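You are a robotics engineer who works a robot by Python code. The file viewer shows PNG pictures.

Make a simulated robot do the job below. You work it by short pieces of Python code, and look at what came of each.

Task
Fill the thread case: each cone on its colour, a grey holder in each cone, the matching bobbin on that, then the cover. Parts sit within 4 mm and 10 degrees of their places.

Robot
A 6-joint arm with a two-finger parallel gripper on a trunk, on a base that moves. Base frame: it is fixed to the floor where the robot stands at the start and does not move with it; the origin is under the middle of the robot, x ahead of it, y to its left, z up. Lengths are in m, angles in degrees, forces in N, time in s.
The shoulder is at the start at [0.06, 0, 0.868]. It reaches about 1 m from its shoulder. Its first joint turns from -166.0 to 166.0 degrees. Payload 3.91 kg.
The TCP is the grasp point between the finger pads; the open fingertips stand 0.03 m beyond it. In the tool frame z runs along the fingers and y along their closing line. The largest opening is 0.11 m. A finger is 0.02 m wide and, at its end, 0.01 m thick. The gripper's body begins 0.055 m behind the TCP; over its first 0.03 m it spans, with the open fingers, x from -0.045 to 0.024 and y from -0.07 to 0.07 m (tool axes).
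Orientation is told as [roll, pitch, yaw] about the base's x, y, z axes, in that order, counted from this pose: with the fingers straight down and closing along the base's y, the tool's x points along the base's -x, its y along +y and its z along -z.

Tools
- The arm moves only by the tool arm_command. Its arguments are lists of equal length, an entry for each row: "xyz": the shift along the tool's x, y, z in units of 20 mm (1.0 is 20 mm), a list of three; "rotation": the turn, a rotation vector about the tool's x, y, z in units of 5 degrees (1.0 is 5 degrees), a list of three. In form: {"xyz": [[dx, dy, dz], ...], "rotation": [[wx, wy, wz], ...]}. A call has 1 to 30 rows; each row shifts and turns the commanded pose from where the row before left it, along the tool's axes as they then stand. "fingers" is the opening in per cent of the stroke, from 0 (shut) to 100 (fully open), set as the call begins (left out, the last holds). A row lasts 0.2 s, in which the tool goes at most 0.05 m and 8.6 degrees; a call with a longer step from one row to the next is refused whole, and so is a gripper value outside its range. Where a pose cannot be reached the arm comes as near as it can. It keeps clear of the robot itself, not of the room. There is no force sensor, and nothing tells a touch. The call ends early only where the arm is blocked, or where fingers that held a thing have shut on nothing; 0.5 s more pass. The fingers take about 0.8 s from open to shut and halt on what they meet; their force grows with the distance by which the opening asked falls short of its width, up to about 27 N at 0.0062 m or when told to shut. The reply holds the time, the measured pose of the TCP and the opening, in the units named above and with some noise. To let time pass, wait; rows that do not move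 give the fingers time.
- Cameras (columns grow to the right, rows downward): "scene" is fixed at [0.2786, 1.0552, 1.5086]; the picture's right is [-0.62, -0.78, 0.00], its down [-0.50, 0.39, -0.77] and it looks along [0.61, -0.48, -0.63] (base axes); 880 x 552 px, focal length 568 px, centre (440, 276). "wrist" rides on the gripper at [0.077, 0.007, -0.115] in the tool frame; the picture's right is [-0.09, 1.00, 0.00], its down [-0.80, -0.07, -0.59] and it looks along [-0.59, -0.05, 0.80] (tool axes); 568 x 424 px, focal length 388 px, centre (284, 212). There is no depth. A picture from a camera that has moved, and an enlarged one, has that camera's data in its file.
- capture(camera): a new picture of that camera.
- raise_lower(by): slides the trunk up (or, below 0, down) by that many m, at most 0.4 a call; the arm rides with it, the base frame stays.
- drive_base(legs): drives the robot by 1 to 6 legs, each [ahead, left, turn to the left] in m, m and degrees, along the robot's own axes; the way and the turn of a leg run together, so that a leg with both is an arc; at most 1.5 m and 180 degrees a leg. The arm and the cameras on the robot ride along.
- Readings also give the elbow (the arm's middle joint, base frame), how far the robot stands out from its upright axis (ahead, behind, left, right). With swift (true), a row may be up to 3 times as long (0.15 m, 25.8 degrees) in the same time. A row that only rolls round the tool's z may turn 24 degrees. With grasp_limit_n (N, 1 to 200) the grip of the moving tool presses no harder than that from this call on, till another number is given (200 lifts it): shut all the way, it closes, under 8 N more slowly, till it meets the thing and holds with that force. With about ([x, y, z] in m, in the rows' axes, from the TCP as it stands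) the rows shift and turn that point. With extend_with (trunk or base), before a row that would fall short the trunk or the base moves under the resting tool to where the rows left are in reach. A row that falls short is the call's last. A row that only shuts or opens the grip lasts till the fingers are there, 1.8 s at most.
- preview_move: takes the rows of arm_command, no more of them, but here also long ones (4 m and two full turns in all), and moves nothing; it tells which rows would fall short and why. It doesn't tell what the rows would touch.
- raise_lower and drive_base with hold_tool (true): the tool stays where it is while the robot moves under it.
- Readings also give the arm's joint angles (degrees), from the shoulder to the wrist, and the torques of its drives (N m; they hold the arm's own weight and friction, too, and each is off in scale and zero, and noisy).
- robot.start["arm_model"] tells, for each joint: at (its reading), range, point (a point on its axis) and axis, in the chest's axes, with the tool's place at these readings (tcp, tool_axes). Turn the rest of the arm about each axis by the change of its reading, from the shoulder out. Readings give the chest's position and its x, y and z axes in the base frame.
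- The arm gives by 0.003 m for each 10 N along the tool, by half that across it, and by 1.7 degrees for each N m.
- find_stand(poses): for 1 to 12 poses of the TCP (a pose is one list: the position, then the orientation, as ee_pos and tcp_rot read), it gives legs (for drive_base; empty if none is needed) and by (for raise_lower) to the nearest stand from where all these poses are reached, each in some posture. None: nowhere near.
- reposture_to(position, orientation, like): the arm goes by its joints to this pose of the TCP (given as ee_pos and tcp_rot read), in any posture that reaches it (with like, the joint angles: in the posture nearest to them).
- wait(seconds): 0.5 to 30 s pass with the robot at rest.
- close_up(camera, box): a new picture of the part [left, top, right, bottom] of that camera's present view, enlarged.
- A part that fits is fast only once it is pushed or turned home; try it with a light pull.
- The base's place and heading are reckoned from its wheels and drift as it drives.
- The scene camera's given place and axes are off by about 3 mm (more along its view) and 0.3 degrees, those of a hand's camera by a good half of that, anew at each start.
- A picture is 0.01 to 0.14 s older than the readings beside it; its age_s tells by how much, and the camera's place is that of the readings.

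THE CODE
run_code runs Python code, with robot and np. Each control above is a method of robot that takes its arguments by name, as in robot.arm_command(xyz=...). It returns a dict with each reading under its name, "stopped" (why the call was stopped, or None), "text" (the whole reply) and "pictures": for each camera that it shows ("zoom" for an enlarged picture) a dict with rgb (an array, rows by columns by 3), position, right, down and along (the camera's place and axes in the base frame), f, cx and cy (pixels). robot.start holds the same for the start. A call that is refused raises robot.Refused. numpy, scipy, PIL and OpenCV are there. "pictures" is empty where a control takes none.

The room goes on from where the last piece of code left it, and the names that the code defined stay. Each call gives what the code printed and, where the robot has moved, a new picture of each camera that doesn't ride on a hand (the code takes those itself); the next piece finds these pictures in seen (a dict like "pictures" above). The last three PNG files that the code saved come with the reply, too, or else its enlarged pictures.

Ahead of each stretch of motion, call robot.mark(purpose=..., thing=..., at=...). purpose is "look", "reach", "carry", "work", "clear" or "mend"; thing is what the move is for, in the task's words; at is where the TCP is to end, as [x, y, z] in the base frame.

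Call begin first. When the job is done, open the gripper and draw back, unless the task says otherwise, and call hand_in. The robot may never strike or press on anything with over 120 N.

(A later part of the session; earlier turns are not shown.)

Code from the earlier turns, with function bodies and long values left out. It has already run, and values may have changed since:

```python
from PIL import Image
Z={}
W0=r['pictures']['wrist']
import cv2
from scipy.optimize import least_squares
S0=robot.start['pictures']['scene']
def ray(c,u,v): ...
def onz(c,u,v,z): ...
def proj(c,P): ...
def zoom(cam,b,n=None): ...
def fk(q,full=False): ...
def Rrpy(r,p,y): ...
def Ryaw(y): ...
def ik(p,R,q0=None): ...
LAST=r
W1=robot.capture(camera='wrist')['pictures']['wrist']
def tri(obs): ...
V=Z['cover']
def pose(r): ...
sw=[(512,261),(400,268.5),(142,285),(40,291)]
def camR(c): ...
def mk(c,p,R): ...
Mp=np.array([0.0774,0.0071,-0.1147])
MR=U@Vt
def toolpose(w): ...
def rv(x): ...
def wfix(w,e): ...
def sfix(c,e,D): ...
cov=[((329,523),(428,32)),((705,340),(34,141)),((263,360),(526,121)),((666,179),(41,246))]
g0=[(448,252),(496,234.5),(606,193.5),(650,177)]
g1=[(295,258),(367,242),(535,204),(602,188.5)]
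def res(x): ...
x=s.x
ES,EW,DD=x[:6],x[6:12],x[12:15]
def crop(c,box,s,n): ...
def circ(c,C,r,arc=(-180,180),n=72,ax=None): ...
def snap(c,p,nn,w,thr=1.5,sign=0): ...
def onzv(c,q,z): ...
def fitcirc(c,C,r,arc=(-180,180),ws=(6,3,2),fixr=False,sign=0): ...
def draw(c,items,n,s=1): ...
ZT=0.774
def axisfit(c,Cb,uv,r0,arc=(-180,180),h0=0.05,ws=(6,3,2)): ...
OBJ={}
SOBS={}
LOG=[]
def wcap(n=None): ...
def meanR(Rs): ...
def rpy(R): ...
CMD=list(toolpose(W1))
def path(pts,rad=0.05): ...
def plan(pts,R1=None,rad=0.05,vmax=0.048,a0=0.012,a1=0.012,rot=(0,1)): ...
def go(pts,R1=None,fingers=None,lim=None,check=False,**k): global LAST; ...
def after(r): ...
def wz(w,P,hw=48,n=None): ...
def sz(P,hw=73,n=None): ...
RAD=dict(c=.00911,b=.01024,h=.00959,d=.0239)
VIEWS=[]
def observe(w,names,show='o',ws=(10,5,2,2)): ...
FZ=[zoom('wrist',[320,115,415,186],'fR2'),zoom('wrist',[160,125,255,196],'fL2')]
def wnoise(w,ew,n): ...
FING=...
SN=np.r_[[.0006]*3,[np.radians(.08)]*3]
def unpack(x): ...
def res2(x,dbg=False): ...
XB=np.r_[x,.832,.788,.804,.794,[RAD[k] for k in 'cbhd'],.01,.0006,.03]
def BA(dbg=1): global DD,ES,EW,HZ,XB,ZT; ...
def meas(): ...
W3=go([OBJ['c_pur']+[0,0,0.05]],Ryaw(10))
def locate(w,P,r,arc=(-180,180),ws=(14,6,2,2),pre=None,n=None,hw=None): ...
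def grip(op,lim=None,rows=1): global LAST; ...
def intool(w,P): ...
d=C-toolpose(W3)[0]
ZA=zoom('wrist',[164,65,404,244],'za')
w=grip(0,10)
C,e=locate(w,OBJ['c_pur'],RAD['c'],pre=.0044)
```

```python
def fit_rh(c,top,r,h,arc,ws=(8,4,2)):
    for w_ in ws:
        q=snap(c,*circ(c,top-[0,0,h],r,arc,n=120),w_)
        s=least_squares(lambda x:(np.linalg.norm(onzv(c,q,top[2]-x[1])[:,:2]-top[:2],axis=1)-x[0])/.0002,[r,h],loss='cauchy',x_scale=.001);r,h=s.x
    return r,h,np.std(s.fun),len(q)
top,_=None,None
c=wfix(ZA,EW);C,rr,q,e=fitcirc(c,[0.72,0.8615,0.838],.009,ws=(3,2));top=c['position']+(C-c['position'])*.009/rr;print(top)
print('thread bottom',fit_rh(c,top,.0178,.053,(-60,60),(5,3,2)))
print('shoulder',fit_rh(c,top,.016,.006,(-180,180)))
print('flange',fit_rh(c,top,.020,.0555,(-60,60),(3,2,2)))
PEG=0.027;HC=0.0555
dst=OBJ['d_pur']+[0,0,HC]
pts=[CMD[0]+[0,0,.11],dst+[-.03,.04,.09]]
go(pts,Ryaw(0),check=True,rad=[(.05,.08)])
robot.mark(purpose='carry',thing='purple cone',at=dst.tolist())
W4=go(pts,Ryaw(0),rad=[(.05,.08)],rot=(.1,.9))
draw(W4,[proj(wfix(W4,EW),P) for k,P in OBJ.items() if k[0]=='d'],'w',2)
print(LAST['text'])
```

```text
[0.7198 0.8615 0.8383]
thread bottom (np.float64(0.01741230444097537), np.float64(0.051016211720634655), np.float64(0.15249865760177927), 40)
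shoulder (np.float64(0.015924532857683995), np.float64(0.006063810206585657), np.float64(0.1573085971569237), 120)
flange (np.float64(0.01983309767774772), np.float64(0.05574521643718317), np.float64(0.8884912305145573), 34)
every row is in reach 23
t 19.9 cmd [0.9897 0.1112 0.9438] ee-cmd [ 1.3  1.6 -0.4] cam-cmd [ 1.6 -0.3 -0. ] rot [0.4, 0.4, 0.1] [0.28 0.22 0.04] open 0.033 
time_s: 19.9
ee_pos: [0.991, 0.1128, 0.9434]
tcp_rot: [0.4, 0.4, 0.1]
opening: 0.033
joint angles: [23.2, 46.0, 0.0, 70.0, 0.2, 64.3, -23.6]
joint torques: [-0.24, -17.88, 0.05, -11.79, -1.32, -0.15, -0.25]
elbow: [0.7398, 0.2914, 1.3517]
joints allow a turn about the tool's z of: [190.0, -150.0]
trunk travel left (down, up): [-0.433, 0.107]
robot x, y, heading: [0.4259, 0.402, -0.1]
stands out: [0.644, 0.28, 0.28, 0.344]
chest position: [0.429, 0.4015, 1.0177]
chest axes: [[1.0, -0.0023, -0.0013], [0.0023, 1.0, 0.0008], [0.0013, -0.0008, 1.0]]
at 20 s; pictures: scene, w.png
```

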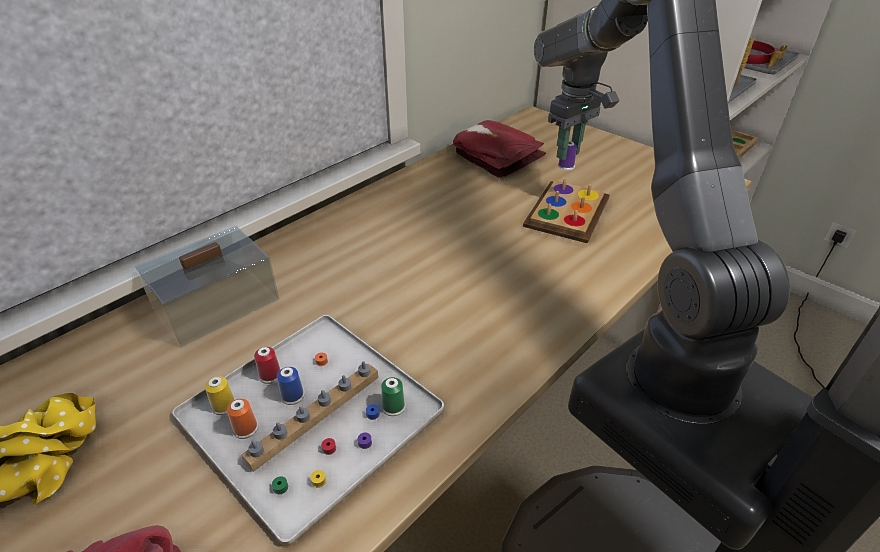

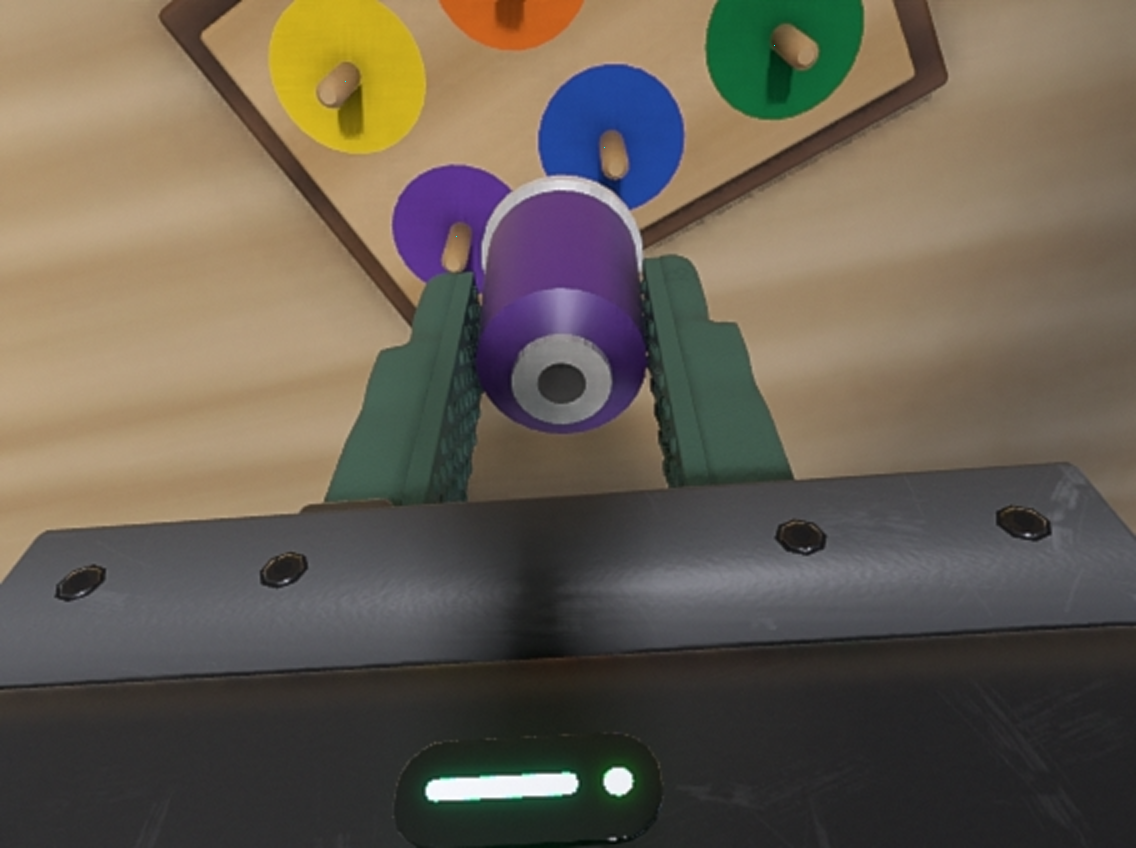

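```python
def circ3(C,r,n=120):
    a=np.linspace(0,2*np.pi,n,endpoint=False);u=np.c_[np.cos(a),np.sin(a),0*a];return C+r*u,u
def visible(c,X,cyls,tool=None,op=None,wrist=True):
    o=c['position'];d=o-X;L=np.linalg.norm(d,axis=1);d/=L[:,None]
    t=np.arange(.003,.2,.001);S=X[:,None]+d[:,None]*t[None,:,None];hit=np.zeros(S.shape[:2],bool)
    for C,r,z0,z1 in cyls: hit|=(np.linalg.norm(S[...,:2]-C[:2],axis=-1)<r)&(S[...,2]>z0)&(S[...,2]<z1)
    if tool is not None:
        T=(S-tool[0])@tool[1];y=np.abs(T[...,1])-op/2
        hit|=(np.abs(T[...,0])<.012)&(y>-.0015)&(y<np.where(T[...,2]>.013,.013,.018))&(T[...,2]<.0315)&(T[...,2]>-.06)
    ok=~(hit&(t[None]<L[:,None])).any(1)
    if wrist:
        q=X-o;u=284+388.5*(q@c['right'])/(q@c['along']);v=212+388.5*(q@c['down'])/(q@c['along'])
        ok&=(v<262-u*.068)&(v>2)&(u>2)&(u<566)
    return ok
def edgepts(c,C,r,ok,w_,sign=0):
    X,u=circ3(C,r,len(ok));X,u=X[ok],u[ok]
    p=proj(c,X);tt=proj(c,X+1e-5*np.cross([0,0,1],u))-p;tt/=np.linalg.norm(tt,axis=1)[:,None]
    nn=np.c_[tt[:,1],-tt[:,0]];nn*=np.sign(((p-proj(c,C))*nn).sum(1))[:,None]
    return snap(c,p,nn,w_,sign=sign)
def montage(tiles,n,k=4,s=.5):
    tiles=[cv2.resize(t,None,fx=s,fy=s,interpolation=cv2.INTER_AREA) for t in tiles];k=min(k,len(tiles))
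    while len(tiles)%k: tiles.append(tiles[0]*0)
    Image.fromarray(np.vstack([np.hstack(tiles[i:i+k]) for i in range(0,len(tiles),k)])).save(n+'.png')
fat=lambda q:[q,q+[1,0],q+[0,1],q+[1,1]]
def register(w,feats,cyls,ref,ws=(14,7,3,2),d0=(0,0,0),show='reg',minpts=22):
    """rigid offset (shift at ref, small turn) of known circles as the wrist camera sees them"""
    cw=wfix(w,EW);tp=toolpose(w);F=[]
    for k,C,r in feats:
        X,_=circ3(C+d0,r);ok=visible(cw,X,cyls,tp,LAST['opening'])
        if ok.sum()<minpts: continue
        p=proj(cw,X[ok]);lo,hi=p.min(0),p.max(0);hw=max(48,(hi-lo)[0]/2+9,((hi-lo)[1]/2+9)*568/424)
        u,v=(lo+hi)/2;hh=hw*424/568;u=np.clip(u,hw,568-hw);v=np.clip(v,hh,424-hh)
        F.append((k,C,r,ok,wfix(zoom('wrist',[round(u-hw),round(v-hh),round(u+hw),round(v+hh)]),EW)))
    x=np.r_[d0,0,0,0.]
    mv=lambda c,x:mk(c,rv(x[3:]).T@(c['position']-x[:3]-ref)+ref,rv(x[3:]).T@np.c_[c['right'],c['down'],c['along']])
    for w_ in ws:
        Q=[edgepts(mv(c,x),C,r,ok,w_) for k,C,r,ok,c in F]
        def rs(x): return [(np.linalg.norm(onzv(mv(c,x),q,C[2])[:,:2]-C[:2],axis=1)-r)/.00008 for (k,C,r,ok,c),q in zip(F,Q)]
        s=least_squares(lambda x:np.concatenate(rs(x)+[np.tile(x[3:]/.002,16),np.tile(x[2:3]/.001,16)]),x,loss='cauchy',f_scale=max(1,w_/3),x_scale=.001);x=s.x
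    print(' reg',(x*1e3).round(2),[(f[0],int((np.abs(e)<2).sum()),len(e),round(float(np.median(e))*.08,2)) for f,e in zip(F,rs(x))])
    if show: montage([draw(f[4],fat(q),None) for f,q in zip(F,Q)],show)
    return x,F,Q
COL=['pur','yel','blu','ora','gre','red']
def pegcyl(): return [(OBJ['d_'+k],.006,OBJ['d_'+k][2],OBJ['d_'+k][2]+.029) for k in COL]
p,R=toolpose(W4)
xr,F,Q=register(W4,[('d_'+k,OBJ['d_'+k],RAD['d']) for k in COL],pegcyl()+[(p,.0215,p[2]-.058,p[2])],OBJ['d_blu'],ws=(25,14,7,3,2),d0=(-.003,.002,0))
ob={}
for (k,C,r,ok,c),q in zip(F,Q):
    P=onzv(c,q,C[2])[:,:2];s=least_squares(lambda x:(np.linalg.norm(P-x[:2],axis=1)-x[2])/.0001,[*C[:2],r],loss='soft_l1',x_scale=.001)
    print(k,(s.x[:2]-C[:2])*1e3,s.x[2]*1e3,len(q))
    if len(q)>55:
        z={a:b for a,b in mk(c,W4['position'],camR(W4)).items() if a!='rgb'}
        ob[k]=(z,proj(c,[*s.x[:2],C[2]]),s.x[2]/(c['position'][2]-C[2]))
VIEWS.append(ob)
_res2=res2
def res2(x,dbg=False):
    r=_res2(x,dbg)
    return r if dbg else np.r_[r,(x[38]-.009)/.00001,(x[40]-.0095)/.00001]
OBJ.update(BA())
for k in COL: print(k,OBJ['d_'+k])
sz(p-[0,0,.06],n='s')
```

```text
reg [-2.18  2.07  3.59  0.32  0.22  0.34] [('d_pur', 22, 27, 0.04), ('d_yel', 59, 67, 0.04), ('d_blu', 30, 49, 0.11), ('d_ora', 32, 32, 0.04), ('d_gre', 61, 67, 0.03)]
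d_pur [-0.9953  1.5038] 24.083831007928467 27
d_yel [-1.5789  1.2422] 24.17443065538168 67
d_blu [-1.332  2.262] 24.176280875168857 49
d_ora [-1.9443  1.9591] 24.174585036024652 32
d_gre [-1.6875  2.9115] 24.173672499640777 67
2 d_yel [0.01 0.02] 0.042
2 d_gre [-0.01 -0.03] 0.041
cost 30.56687176322956 193 
ES [-0.0005  0.0005 -0.0046 -0.0011  0.0007  0.0013] 
EW [ 0.1419  0.1943 -2.3038 -3.1123 -0.6291 -1.9509] [0.4256 0.1743 0.8673 0.9111 1.5417 1.0085] 
DD [-0.0074 -0.0147 -0.0009] ZT 0.7803060889543236 H [0.8393 0.7947 0.8121 0.8008] [0.001 0.001 0.001 0.001] R [ 9.006  10.1788  9.5033 23.721 ] fp [0.0098 0.0007 0.0302]
[[ 0.01 -0.02  0.08  0.02  0.01 -0.12]
 [-0.19 -0.58  0.79  1.29  0.14  0.51]
 [ 0.23 -0.18  0.99  0.11 -0.06  1.44]
 [ 0.02  0.13  0.04 -0.27  0.71 -0.93]
 [-0.06  0.63 -1.77  0.59 -1.05 -0.86]]
pur [1.0172 0.0743 0.8008]
yel [0.9632 0.0479 0.8008]
blu [0.9909 0.1282 0.8008]
ora [0.9369 0.1018 0.8008]
gre [0.9646 0.1821 0.8008]
red [0.9106 0.1557 0.8008]
at 20 s; pictures: reg.png, s.png
```

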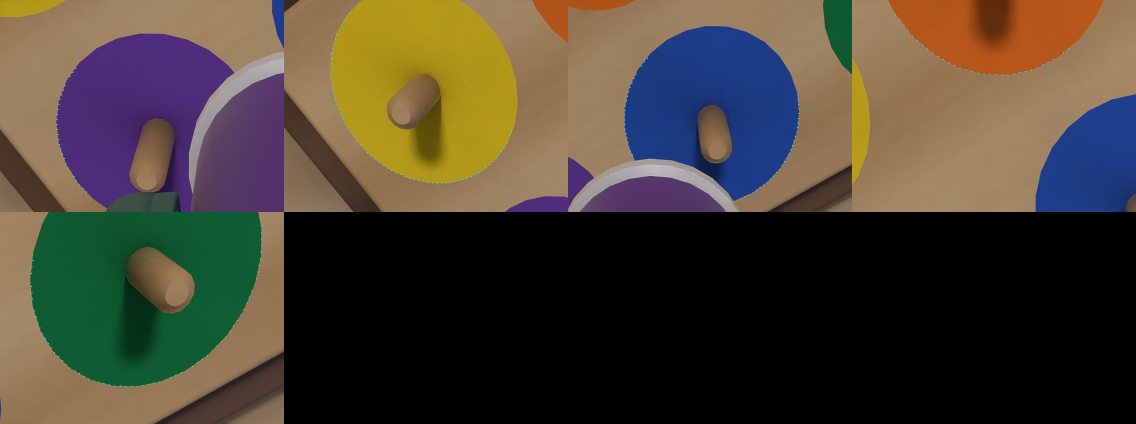

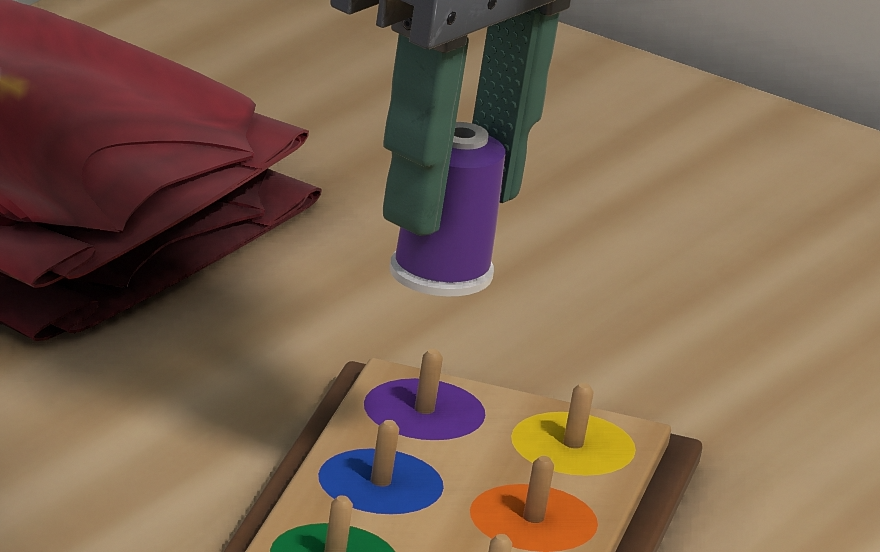

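```python
HC=0.055
def held_cone(w,n='hc'):
    p,R=toolpose(w)
    top,e=locate(w,p+R@np.array(HELD),.009,pre=.0044,ws=(20,8,3,2))
    z=wz(w,top+R@[.012,0,.051],56);c=wfix(z,EW)
    C,r,q,e2=fitcirc(c,top-[0,0,.05102],.01741,(-65,65),ws=(8,4,2,2),fixr=True,sign=1)
    ax=(top-C)/np.linalg.norm(top-C)
    if n: draw(z,fat(q),n)
    print(' held top',intool(w,top),e,'bottom',intool(w,top-ax*HC),e2,'tilt',np.degrees(ax[:2]).round(2))
    return top,top-ax*HC,ax
HELD=[0,0,0]
top,bot,ax=held_cone(W4)
def upright(ax,g=1.): return rv(g*np.cross(ax,[0,0,1]))
def aim(w,pt,target,dR=np.eye(3)):
    """commanded pose that takes the held point pt to target"""
    p,R=toolpose(w);newp=target-dR@(pt-p)
    return CMD[0]+newp-p,dR@CMD[1]
p,R=toolpose(W4)
xr,F,Q=register(W4,[('d_'+k,OBJ['d_'+k],RAD['d']) for k in COL],pegcyl()+[(p,.0215,p[2]-.058,p[2])],OBJ['d_pur'])
P1,R1=aim(W4,bot,OBJ['d_pur']+xr[:3]+[0,0,.036],upright(ax));print(P1,rpy(R1))
W5=go([P1+[0,0,.015],P1],R1,a1=.008)
top,bot,ax=held_cone(W5)
xr,F,Q=register(W5,[('d_'+k,OBJ['d_'+k],RAD['d']) for k in COL],pegcyl()+[(bot,.0215,bot[2]-.001,top[2])],OBJ['d_pur'])
print('offset',(OBJ['d_pur']+xr[:3]-bot)*1e3)
Sx=sz(bot,n='s')
```

```text
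held top [ 0.1  -0.    0.86] (67, 0.33) bottom [ 0.23  0.01 55.86] (26, 0.33) tilt [ 0.35 -0.29]
 reg [-0.1  -0.75  1.86  0.09 -0.19  0.29] [('d_pur', 33, 49, 0.1), ('d_yel', 72, 97, 0.12), ('d_blu', 72, 87, 0.12), ('d_ora', 33, 35, 0.07), ('d_gre', 72, 76, 0.04)]
[1.0157 0.0739 0.8945] [-0.2935 -0.3522  0.0009]
t 21.6 cmd [1.0157 0.0739 0.8945] ee-cmd [ 1.1  1.7 -1.8] cam-cmd [ 2.5  1.6 -3.2] rot [0.2, 0.0, 0.1] [ 0.04 -0.06  0.03] open 0.033 
 held top [0.18 0.01 0.72] (68, 0.27) bottom [ 0.3   0.03 55.72] (26, 0.29) tilt [ 0.06 -0.06]
 reg [ 0.09  0.66 -0.32  0.12 -0.08  0.08] [('d_pur', 29, 40, 0.11), ('d_yel', 43, 46, 0.07), ('d_blu', 86, 89, 0.04), ('d_gre', 34, 34, 0.02)]
offset [ -0.5802  -0.51   -35.1623]
at 22 s; pictures: scene, hc.png, reg.png, s.png
```

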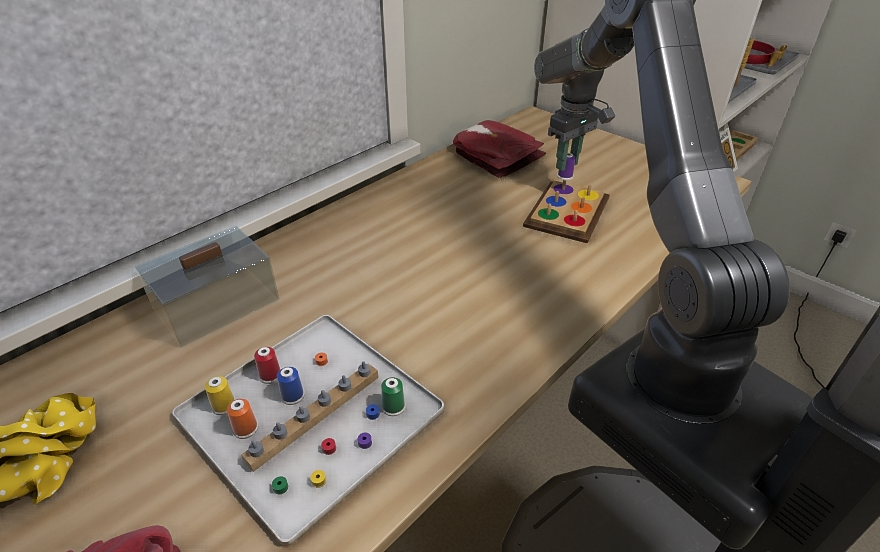

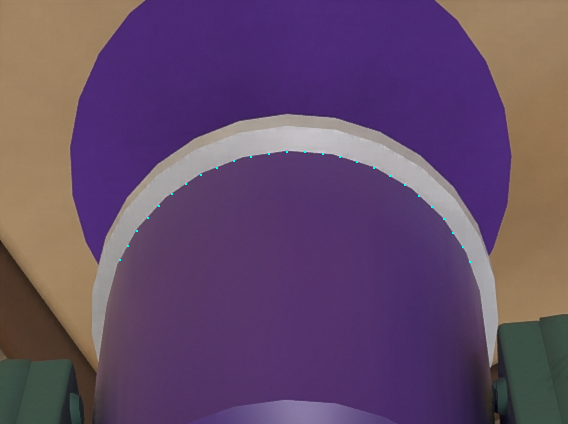

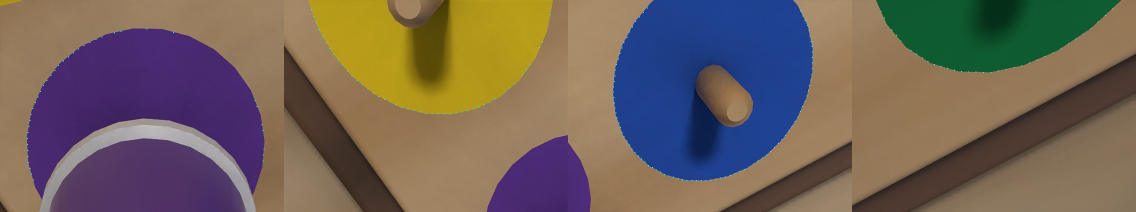

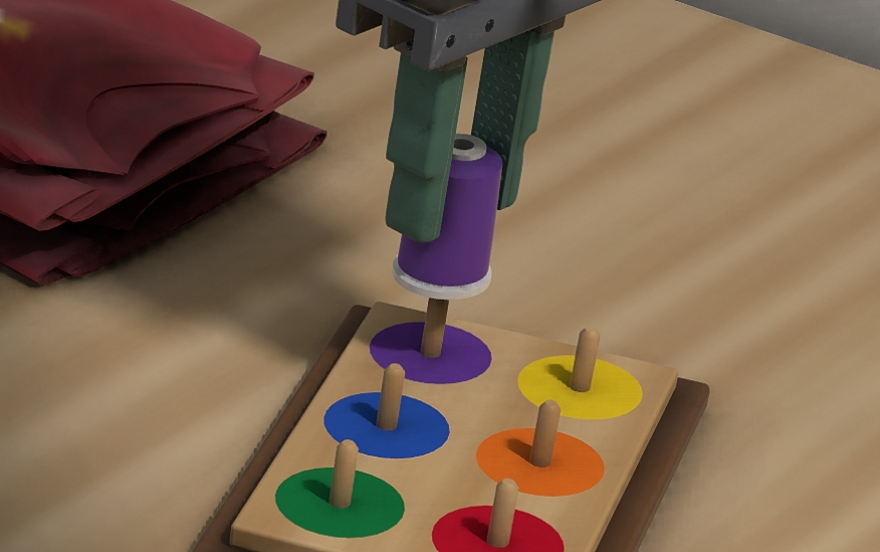

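```python
def insert(P1,R1,first=.005,v=.009):
    mid=np.r_[P1[:2],CMD[0][2]-first]
    return go([mid,P1],R1,rad=.002,vmax=v,a0=.004,a1=.004,rot=(0,.3))
P1,R1=aim(W5,bot,OBJ['d_pur']+xr[:3])
w=insert(P1,R1)
top,bot,ax=held_cone(w)
xr,F,Q=register(w,[('d_'+k,OBJ['d_'+k],RAD['d']) for k in COL],pegcyl()+[(bot,.0205,bot[2]-.001,top[2])],OBJ['d_pur'])
print('offset',(OBJ['d_pur']+xr[:3]-bot)*1e3,LOG[-2]['r']['joint torques'],LAST['joint torques'])
Sx=sz(bot,n='s')
```

```text
t 23.2 cmd [1.0151 0.0733 0.8594] ee-cmd [ 1.1  2.1 -1.8] cam-cmd [ 1.4  0.9 -1.9] rot [0.1, -0.1, 0.1] [ 0.12 -0.17  0.08] open 0.033 
 held top [0.24 0.01 0.62] (68, 0.27) bottom [ 0.33  0.03 55.62] (26, 0.27) tilt [-0.08 -0.14]
 reg [-0.56 -0.16  0.65  0.8  -0.28 -0.08] [('d_pur', 41, 45, 0.07), ('d_yel', 27, 38, 0.07), ('d_blu', 112, 112, 0.04), ('d_gre', 22, 22, 0.05)]
offset [ 0.376  -0.2229 -0.4351] [-0.41, -20.05, 0.23, -11.31, -1.3, -0.25, -0.31] [-0.25, -18.98, 0.16, -9.58, -1.25, 0.09, -0.22]
at 23 s; pictures: scene, hc.png, reg.png, s.png
```

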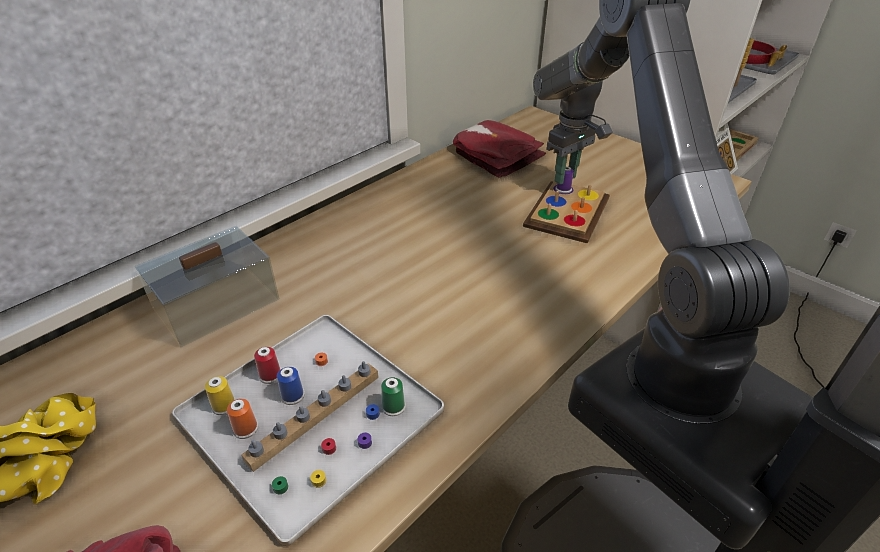

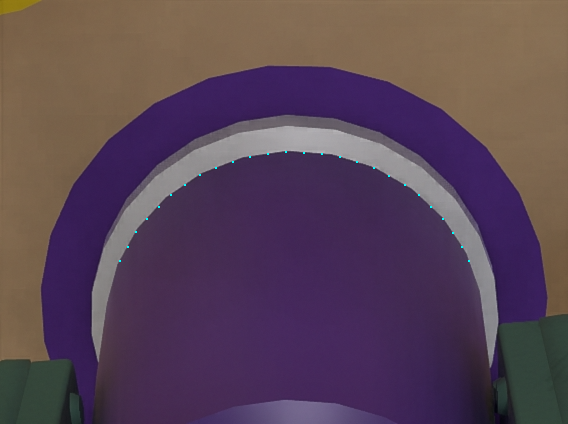

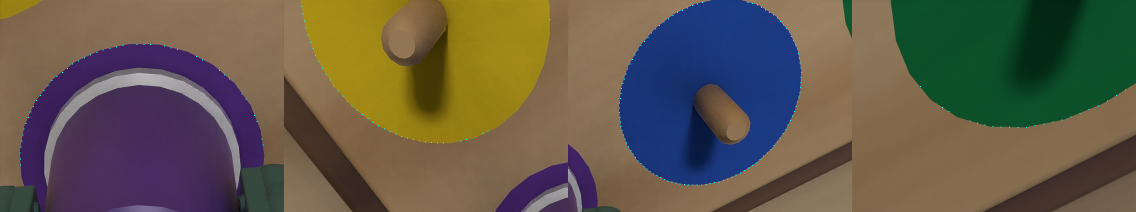

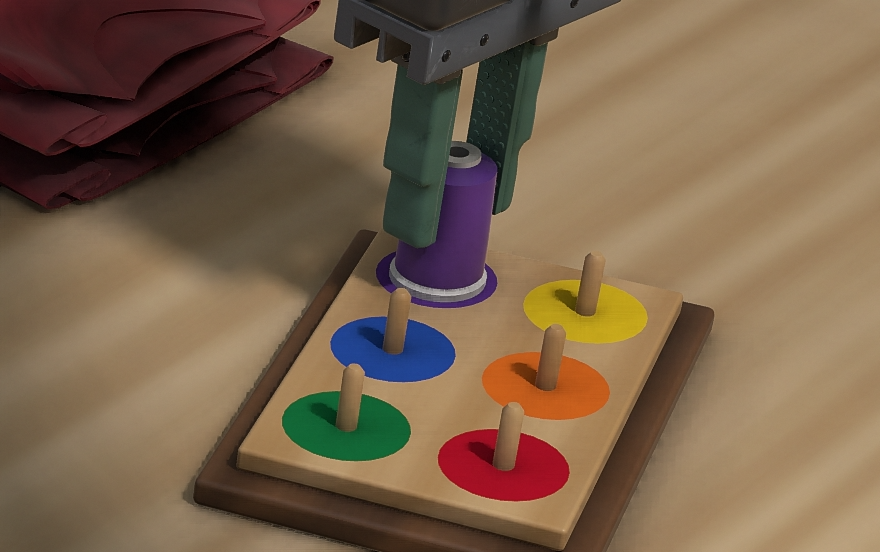

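```python
NAME=dict(pur='purple',yel='yellow',blu='blue',ora='orange',gre='green',red='red')
HC=0.0554
RCASE=CMD[1].copy();OFFC=CMD[0]-(OBJ['d_pur']+[0,0,HC+.0006])
PLACED=['pur']
def release(thing,op):
    robot.mark(purpose='clear',thing=thing,at=CMD[0].tolist())
    return grip(op)
def travel(dst,zt,R1,up=.03,down=.03,**k):
    """rise, cross at height zt and come down on dst in one rounded path"""
    a=np.r_[CMD[0][:2],zt];b=np.r_[dst[:2],zt]
    return go([a,b,dst],R1,rad=[(up,.07),(.07,down)],rot=(.1,.9),a1=.009,**k)
def pick_cone(k,yaw):
    P=OBJ['c_'+k];robot.mark(purpose='reach',thing=NAME[k]+' cone',at=P.tolist())
    w=travel(P+[0,0,.048],.935,Ryaw(yaw),up=.04,down=.04)
    C,e=locate(w,P,.009,pre=.0044,ws=(30,14,6,2,2),n='l');print(' cone',C,e,intool(w,C))
    assert e[0]>50 and np.abs(C-P).max()<.005
    w=go([CMD[0]+C-toolpose(w)[0]],a1=.008)
    C,e=locate(w,P,.009,pre=.0044,ws=(30,14,6,2,2));print(' cone',C,e,intool(w,C))
    assert e[0]>50 and np.abs(intool(w,C)).max()<3
    w=grip(0,10);assert .031<LAST['opening']<.036
    held_cone(w,None);Image.fromarray(w['rgb']).save('w.png')
    return w
w=release('purple cone',.045);held_cone(w,None)
w=pick_cone('yel',10)
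```

```text
t 24.0 cmd [1.0151 0.0733 0.8594] ee-cmd [ 1.1  2.7 -3. ] cam-cmd [ 2.1  2.4 -2.9] rot [0.2, 0.0, 0.1] [ 0.2  -0.16  0.03] open 0.0452 
 held top [-0.    0.45 -0.78] (70, 0.3) bottom [ 0.12  0.32 54.62] (26, 0.28) tilt [-0.03 -0.07]
t 30.2 cmd [0.9185 0.9593 0.8873] ee-cmd [-1.5  1.2  0.4] cam-cmd [0.2 2.4 0.6] rot [-0.1, 0.3, 10.0] [-0.13  0.26 10.04] open 0.0452 
 cone [0.9192 0.9598 0.84  ] (71, 0.19) [-0.36 -1.85 47.96]
t 31.6 cmd [0.9189 0.9574 0.8394] ee-cmd [-2.3  1.2  0. ] cam-cmd [-1.6  1.4 -0.5] rot [-0.1, 0.4, 10.2] [-0.09  0.25 10.18] open 0.0452 
 cone [0.9183 0.9591 0.8385] (72, 0.25) [-0.92  0.07  0.4 ]
t 33.3 cmd [0.9189 0.9574 0.8394] ee-cmd [-1.8  1.5  0. ] cam-cmd [-0.7  1.5 -0.2] rot [0.2, 0.1, 10.1] [ 0.18  0.13 10.15] open 0.033 
 held top [-0.07  0.01  0.29] (72, 0.27) bottom [-0.28  0.06 55.69] (24, 0.28) tilt [-0.04 -0.25]
at 33 s; pictures: scene, l.png, w.png
```

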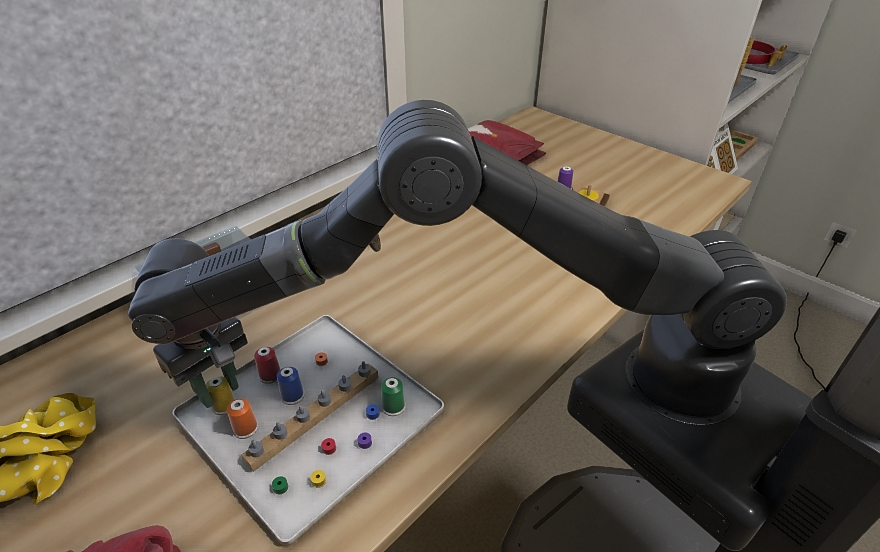

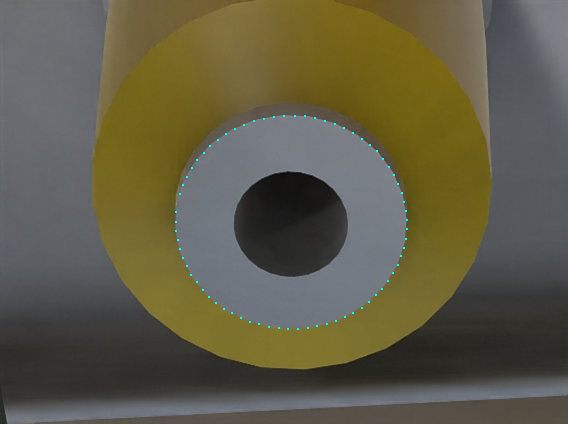

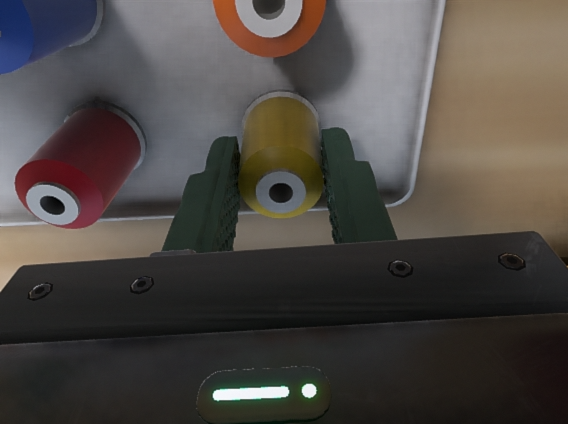

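```python
def settle(s=.8):
    global LAST
    LAST=robot.wait(seconds=s);return after(LAST)
def casecyl():
    c=pegcyl()
    for k in PLACED:
        D=OBJ['d_'+k];c+=[(D,.021,D[2],D[2]+.006),(D,.019,D[2],D[2]+.053),(D,.011,D[2],D[2]+.057)]
    return c
def cone_state(w,k):
    top,bot,ax=held_cone(w)
    hc=[(bot,.021,bot[2]-.001,bot[2]+.006),(bot,.019,bot[2],top[2])]
    xr,F,Q=register(w,[('d_'+j,OBJ['d_'+j],RAD['d']+.00004) for j in COL],casecyl()+hc,OBJ['d_'+k],ws=(18,9,4,2,2))
    T=OBJ['d_'+k]+xr[:3];print(' offset',((T-bot)*1e3).round(2));return top,bot,ax,T
def place_cone(k):
    dst=OBJ['d_'+k]+[0,0,HC];robot.mark(purpose='carry',thing=NAME[k]+' cone',at=dst.tolist())
    travel(dst+OFFC+[0,0,.036],.945,RCASE);w=settle()
    top,bot,ax,T=cone_state(w,k)
    assert np.abs((T-bot)[:2]).max()<.003 and np.abs(T-OBJ['d_'+k]).max()<.003 and ax[2]>np.cos(np.radians(1.5))
    w=insert(*aim(w,bot,T-[0,0,.0002],upright(ax)))
    top,bot,ax,T=cone_state(w,k);sz(bot,n='s')
    assert np.abs(T-bot).max()<.0012
    PLACED.append(k)
place_cone('yel')
```

```text
t 40.4 cmd [0.9611 0.0469 0.8948] ee-cmd [ 1.1  2.8 -2.5] cam-cmd [ 0.5  3.2 -2.1] rot [-0.2, -0.3, 0.5] [-0.11 -0.37  0.42] open 0.033 
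t 41.2 cmd [0.9611 0.0469 0.8948] ee-cmd [ 1.4  2.3 -2.6] cam-cmd [ 1.1  1.  -2.6] rot [0.0, -0.2, 0.4] [-0.1  -0.11  0.36] open 0.033 
 held top [-0.04  0.02  0.14] (72, 0.33) bottom [-0.27  0.09 55.54] (26, 0.28) tilt [-0.35  0.02]
 reg [-0.05  0.21  1.02 -0.4  -0.07 -0.26] [('d_yel', 65, 67, 0.02), ('d_blu', 106, 110, 0.07), ('d_ora', 77, 96, 0.1), ('d_gre', 80, 83, 0.07), ('d_red', 35, 37, 0.09)]
 offset [  0.67   0.16 -34.78]
t 43.2 cmd [0.9621 0.0471 0.8598] ee-cmd [-1.   1.4 -1.6] cam-cmd [ 1.2  1.3 -0.8] rot [0.0, 0.4, 0.5] [-0.07  0.39  0.31] open 0.033 
 held top [-0.23  0.    0.44] (72, 0.29) bottom [-0.46  0.09 55.84] (26, 0.27) tilt [ 0.15 -0.02]
 reg [ 0.26  0.73  2.05 -0.21 -0.27 -0.88] [('d_yel', 59, 59, 0.02), ('d_blu', 102, 108, 0.07), ('d_ora', 98, 111, 0.09), ('d_gre', 54, 58, 0.06), ('d_red', 33, 33, 0.07)]
 offset [ 0.17  0.26 -0.28]
at 43 s; pictures: scene, hc.png, reg.png, s.png
```

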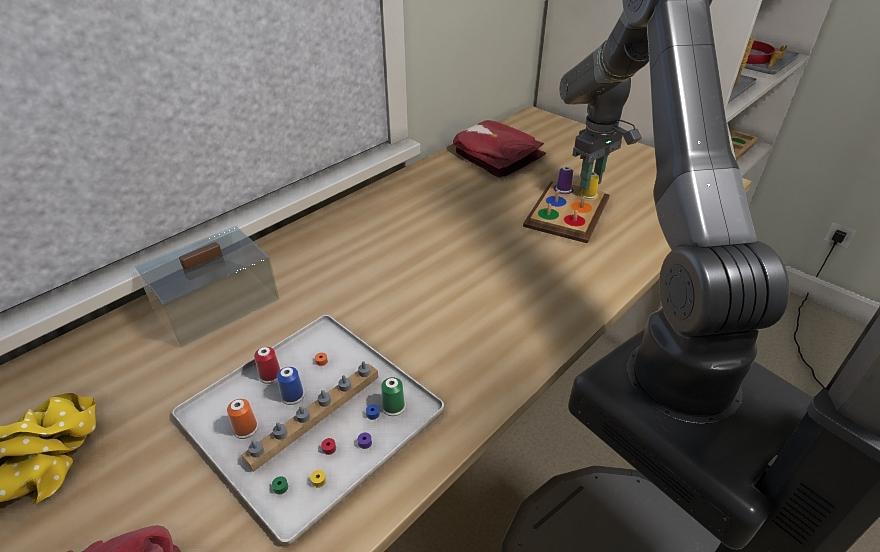

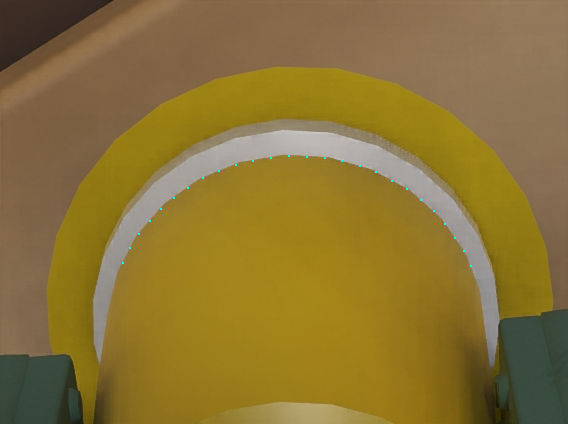

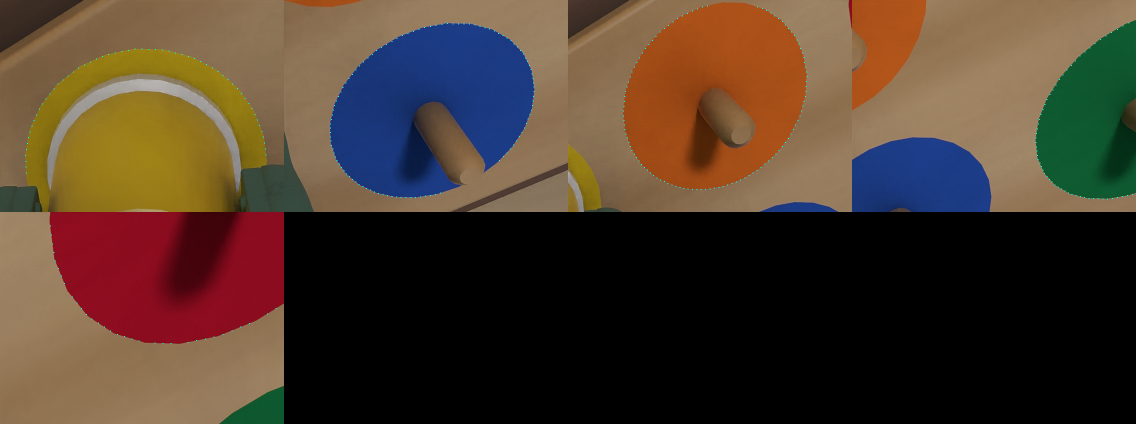

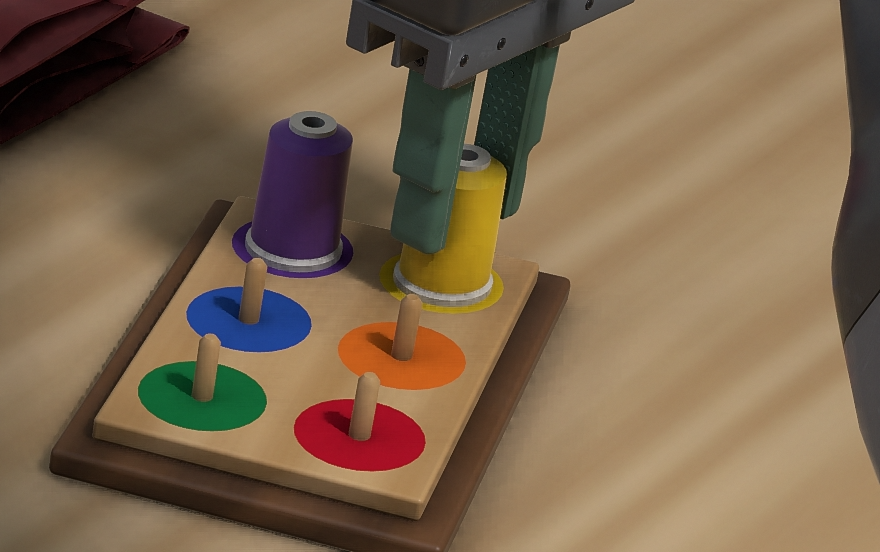

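```python
OFFT=np.array([.0007,-.0015,0]);RCASE=Rrpy(-.25,-.25,-.2)
def pick_cone(k,yaw):
    P=OBJ['c_'+k];robot.mark(purpose='reach',thing=NAME[k]+' cone',at=P.tolist())
    w=travel(P+OFFT+[0,0,.048],.935,Rrpy(0,-.1,yaw),up=.04,down=.04)
    C,e=locate(w,P,.009,pre=.0044,ws=(30,14,6,2,2),n='l');print(' cone',C,e,intool(w,C))
    assert e[0]>50 and np.abs(C-P).max()<.005
    w=go([CMD[0]+C-toolpose(w)[0]],a1=.008)
    C,e=locate(w,P,.009,pre=.0044,ws=(30,14,6,2,2),n='l');print(' cone',C,e,intool(w,C))
    assert e[0]>50 and np.abs(intool(w,C)).max()<3
    w=grip(0,10);assert .031<LAST['opening']<.036
    held_cone(w,None)
release('yellow cone',.043);pick_cone('blu',10);place_cone('blu')
```

```text
t 44.0 cmd [0.9621 0.0471 0.8598] ee-cmd [-0.9  1.  -1.6] cam-cmd [ 1.3  0.9 -0.9] rot [0.0, 0.5, 0.5] [-0.01  0.44  0.31] open 0.0433 
t 50.0 cmd [0.8702 0.8644 0.8873] ee-cmd [ 0.   0.5 -0.1] cam-cmd [ 0.2  0.5 -0.6] rot [-0.1, 0.2, 10.5] [-0.09  0.1  10.37] open 0.0433 
 cone [0.8698 0.865  0.8391] (72, 0.24) [ 0.38  0.26 47.72]
t 51.3 cmd [0.8697 0.8645 0.8396] ee-cmd [-1.2  0.8 -0.1] cam-cmd [-0.7  1.5  0. ] rot [-0.1, 0.2, 10.5] [-0.07 -0.04 10.33] open 0.0433 
 cone [0.8697 0.8663 0.8392] (72, 0.28) [-0.76  0.22  0.47]
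t 53.0 cmd [0.8697 0.8645 0.8396] ee-cmd [-1.3  0.4 -0.4] cam-cmd [-0.6  1.1 -0.2] rot [-0.1, 0.2, 10.5] [-0.04 -0.06 10.34] open 0.0332 
 held top [-0.73  0.01 -0.36] (72, 0.26) bottom [-0.55 -0.04 55.04] (26, 0.31) tilt [0.11 0.12]
t 58.7 cmd [0.9888 0.1272 0.8948] ee-cmd [ 1.6  1.9 -2.4] cam-cmd [ 2.   1.2 -1.7] rot [-0.3, 0.2, 0.0] [-0.38  0.13 -0.01] open 0.0332 
t 59.5 cmd [0.9888 0.1272 0.8948] ee-cmd [ 1.5  1.6 -2.6] cam-cmd [ 2.   0.9 -1.8] rot [-0.3, 0.2, 0.0] [-0.36  0.14 -0.01] open 0.0332 
 held top [-0.88 -0.   -0.24] (72, 0.37) bottom [-0.68 -0.02 55.16] (26, 0.3) tilt [0.34 0.37]
 reg [-0.04  0.21  0.45  0.86  0.01 -0.02] [('d_pur', 50, 50, 0.05), ('d_yel', 58, 77, 0.06), ('d_blu', 70, 70, 0.07), ('d_ora', 38, 42, 0.13), ('d_gre', 93, 93, 0.04)]
 offset [ -0.41   0.61 -36.54]
t 61.0 cmd [0.988  0.1275 0.858 ] ee-cmd [ 1.2  2.1 -1.2] cam-cmd [ 2.3  1.1 -0.8] rot [0.2, 0.0, 0.0] [ 0.06 -0.22  0.01] open 0.0332 
 held top [-0.75  0.02 -0.45] (72, 0.29) bottom [-0.58 -0.03 54.95] (26, 0.28) tilt [-0.05 -0.  ]
 reg [ 0.68  0.73  0.97  0.56 -0.5   0.59] [('d_pur', 41, 41, 0.04), ('d_yel', 54, 77, 0.07), ('d_blu', 59, 59, 0.07), ('d_ora', 36, 46, 0.11), ('d_gre', 111, 111, 0.04)]
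 offset [ 0.44  0.3  -0.46]
at 61 s; pictures: scene, hc.png, reg.png, s.png
```

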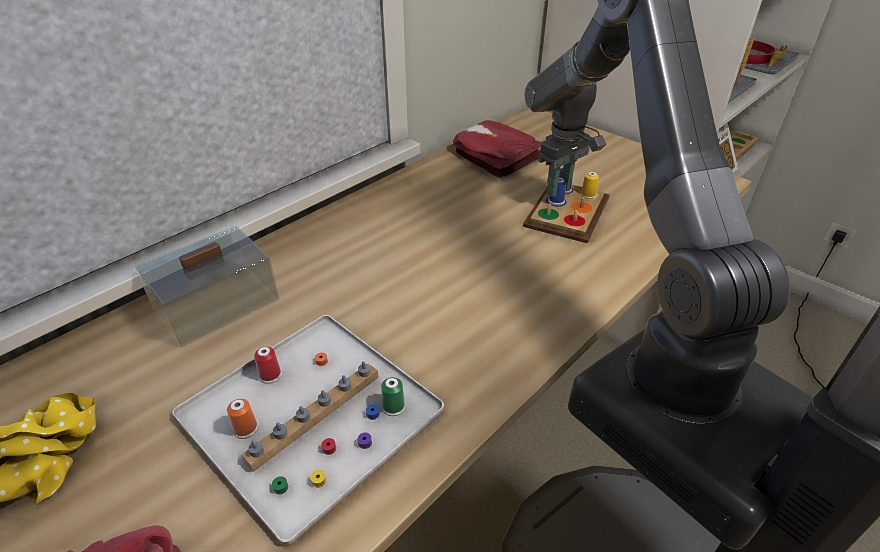

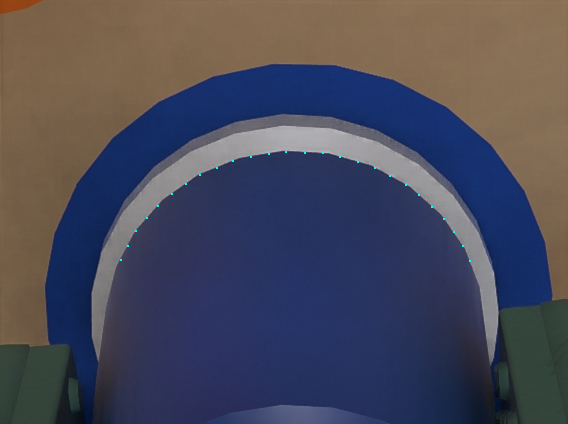

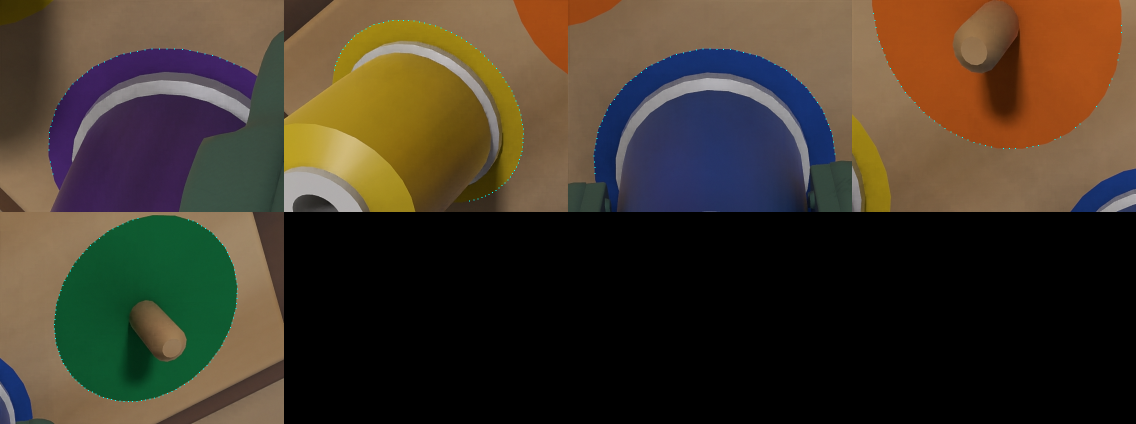

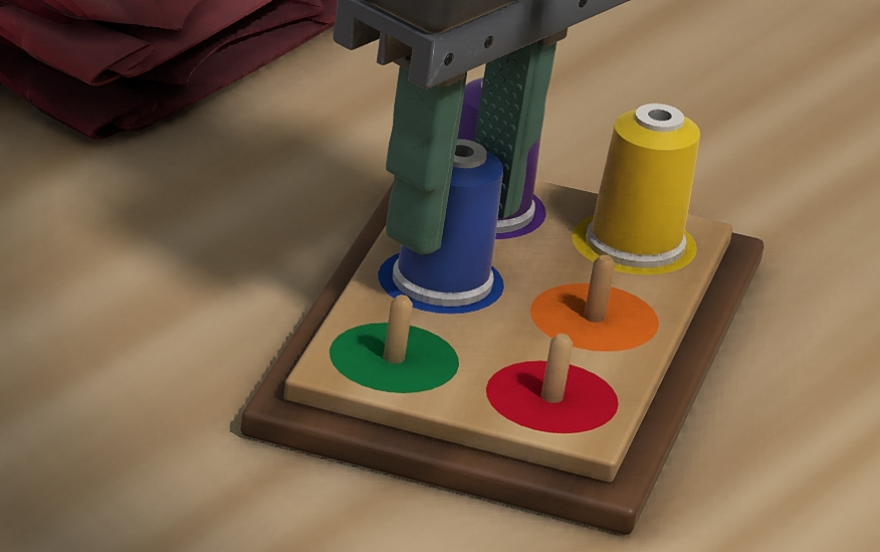

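```python
release('blue cone',.043);pick_cone('ora',10);place_cone('ora')
```

```text
t 61.8 cmd [0.988  0.1275 0.858 ] ee-cmd [ 1.7  1.6 -2.4] cam-cmd [ 1.2  1.6 -3.5] rot [0.2, 0.0, 0.0] [ 0.19 -0.11 -0.05] open 0.0434 
t 67.8 cmd [0.8577 0.9487 0.8873] ee-cmd [-1.5  1.4  0.2] cam-cmd [-1.5  0.6  1.1] rot [0.1, 0.3, 10.4] [-0.05 -0.04 10.35] open 0.0434 
 cone [0.8565 0.9494 0.8396] (72, 0.23) [-0.25  0.2  48.91]
t 69.0 cmd [0.858  0.9489 0.8384] ee-cmd [-2.  -0.1 -0.2] cam-cmd [-1.7  0.8 -0.1] rot [0.1, 0.3, 10.4] [-0.12  0.11 10.45] open 0.0434 
 cone [0.8566 0.95   0.839 ] (72, 0.26) [-0.42  0.26 -0.64]
t 70.5 cmd [0.858  0.9489 0.8384] ee-cmd [-2.   0.4  0.1] cam-cmd [-1.7  1.3  0.3] rot [0.1, 0.2, 10.4] [-0.07  0.04 10.46] open 0.0332 
 held top [-0.2  -0.01 -0.49] (71, 0.27) bottom [-0.32  0.12 54.91] (25, 0.26) tilt [-0.07 -0.08]
t 76.7 cmd [0.9348 0.1008 0.8948] ee-cmd [ 1.4 -0.2 -1.3] cam-cmd [ 2.6  0.1 -0.7] rot [-0.2, 0.3, 0.1] [-0.24  0.13  0.1 ] open 0.0332 
t 77.5 cmd [0.9348 0.1008 0.8948] ee-cmd [ 1.2  0.1 -0.9] cam-cmd [ 0.7  1.  -2. ] rot [-0.2, 0.2, 0.1] [-0.24  0.17  0.07] open 0.0332 
 held top [-0.33 -0.01 -0.42] (72, 0.28) bottom [-0.44  0.14 54.98] (26, 0.3) tilt [0.06 0.09]
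 reg [-1.03  2.06 -0.1   0.27  0.56 -0.52] [('d_yel', 49, 49, -0.0), ('d_ora', 67, 68, 0.03), ('d_gre', 100, 110, 0.07), ('d_red', 92, 95, 0.07)]
 offset [  0.17   2.13 -37.1 ]
t 79.2 cmd [0.9349 0.1028 0.8575] ee-cmd [ 1.7 -0.4 -0.9] cam-cmd [ 0.9 -0.8 -1.9] rot [0.4, 0.0, 0.1] [ 0.24 -0.09  0.09] open 0.0332 
 held top [-0.31  0.01 -0.51] (72, 0.33) bottom [-0.32  0.12 54.89] (26, 0.28) tilt [-0.09 -0.36]
 reg [-1.39  0.75 -0.48  0.32  0.31 -0.01] [('d_yel', 41, 41, -0.02), ('d_ora', 55, 55, 0.02), ('d_gre', 99, 108, 0.07), ('d_red', 109, 110, 0.05)]
 offset [-0.63  0.17 -0.36]
at 79 s; pictures: scene, hc.png, reg.png, s.png
```

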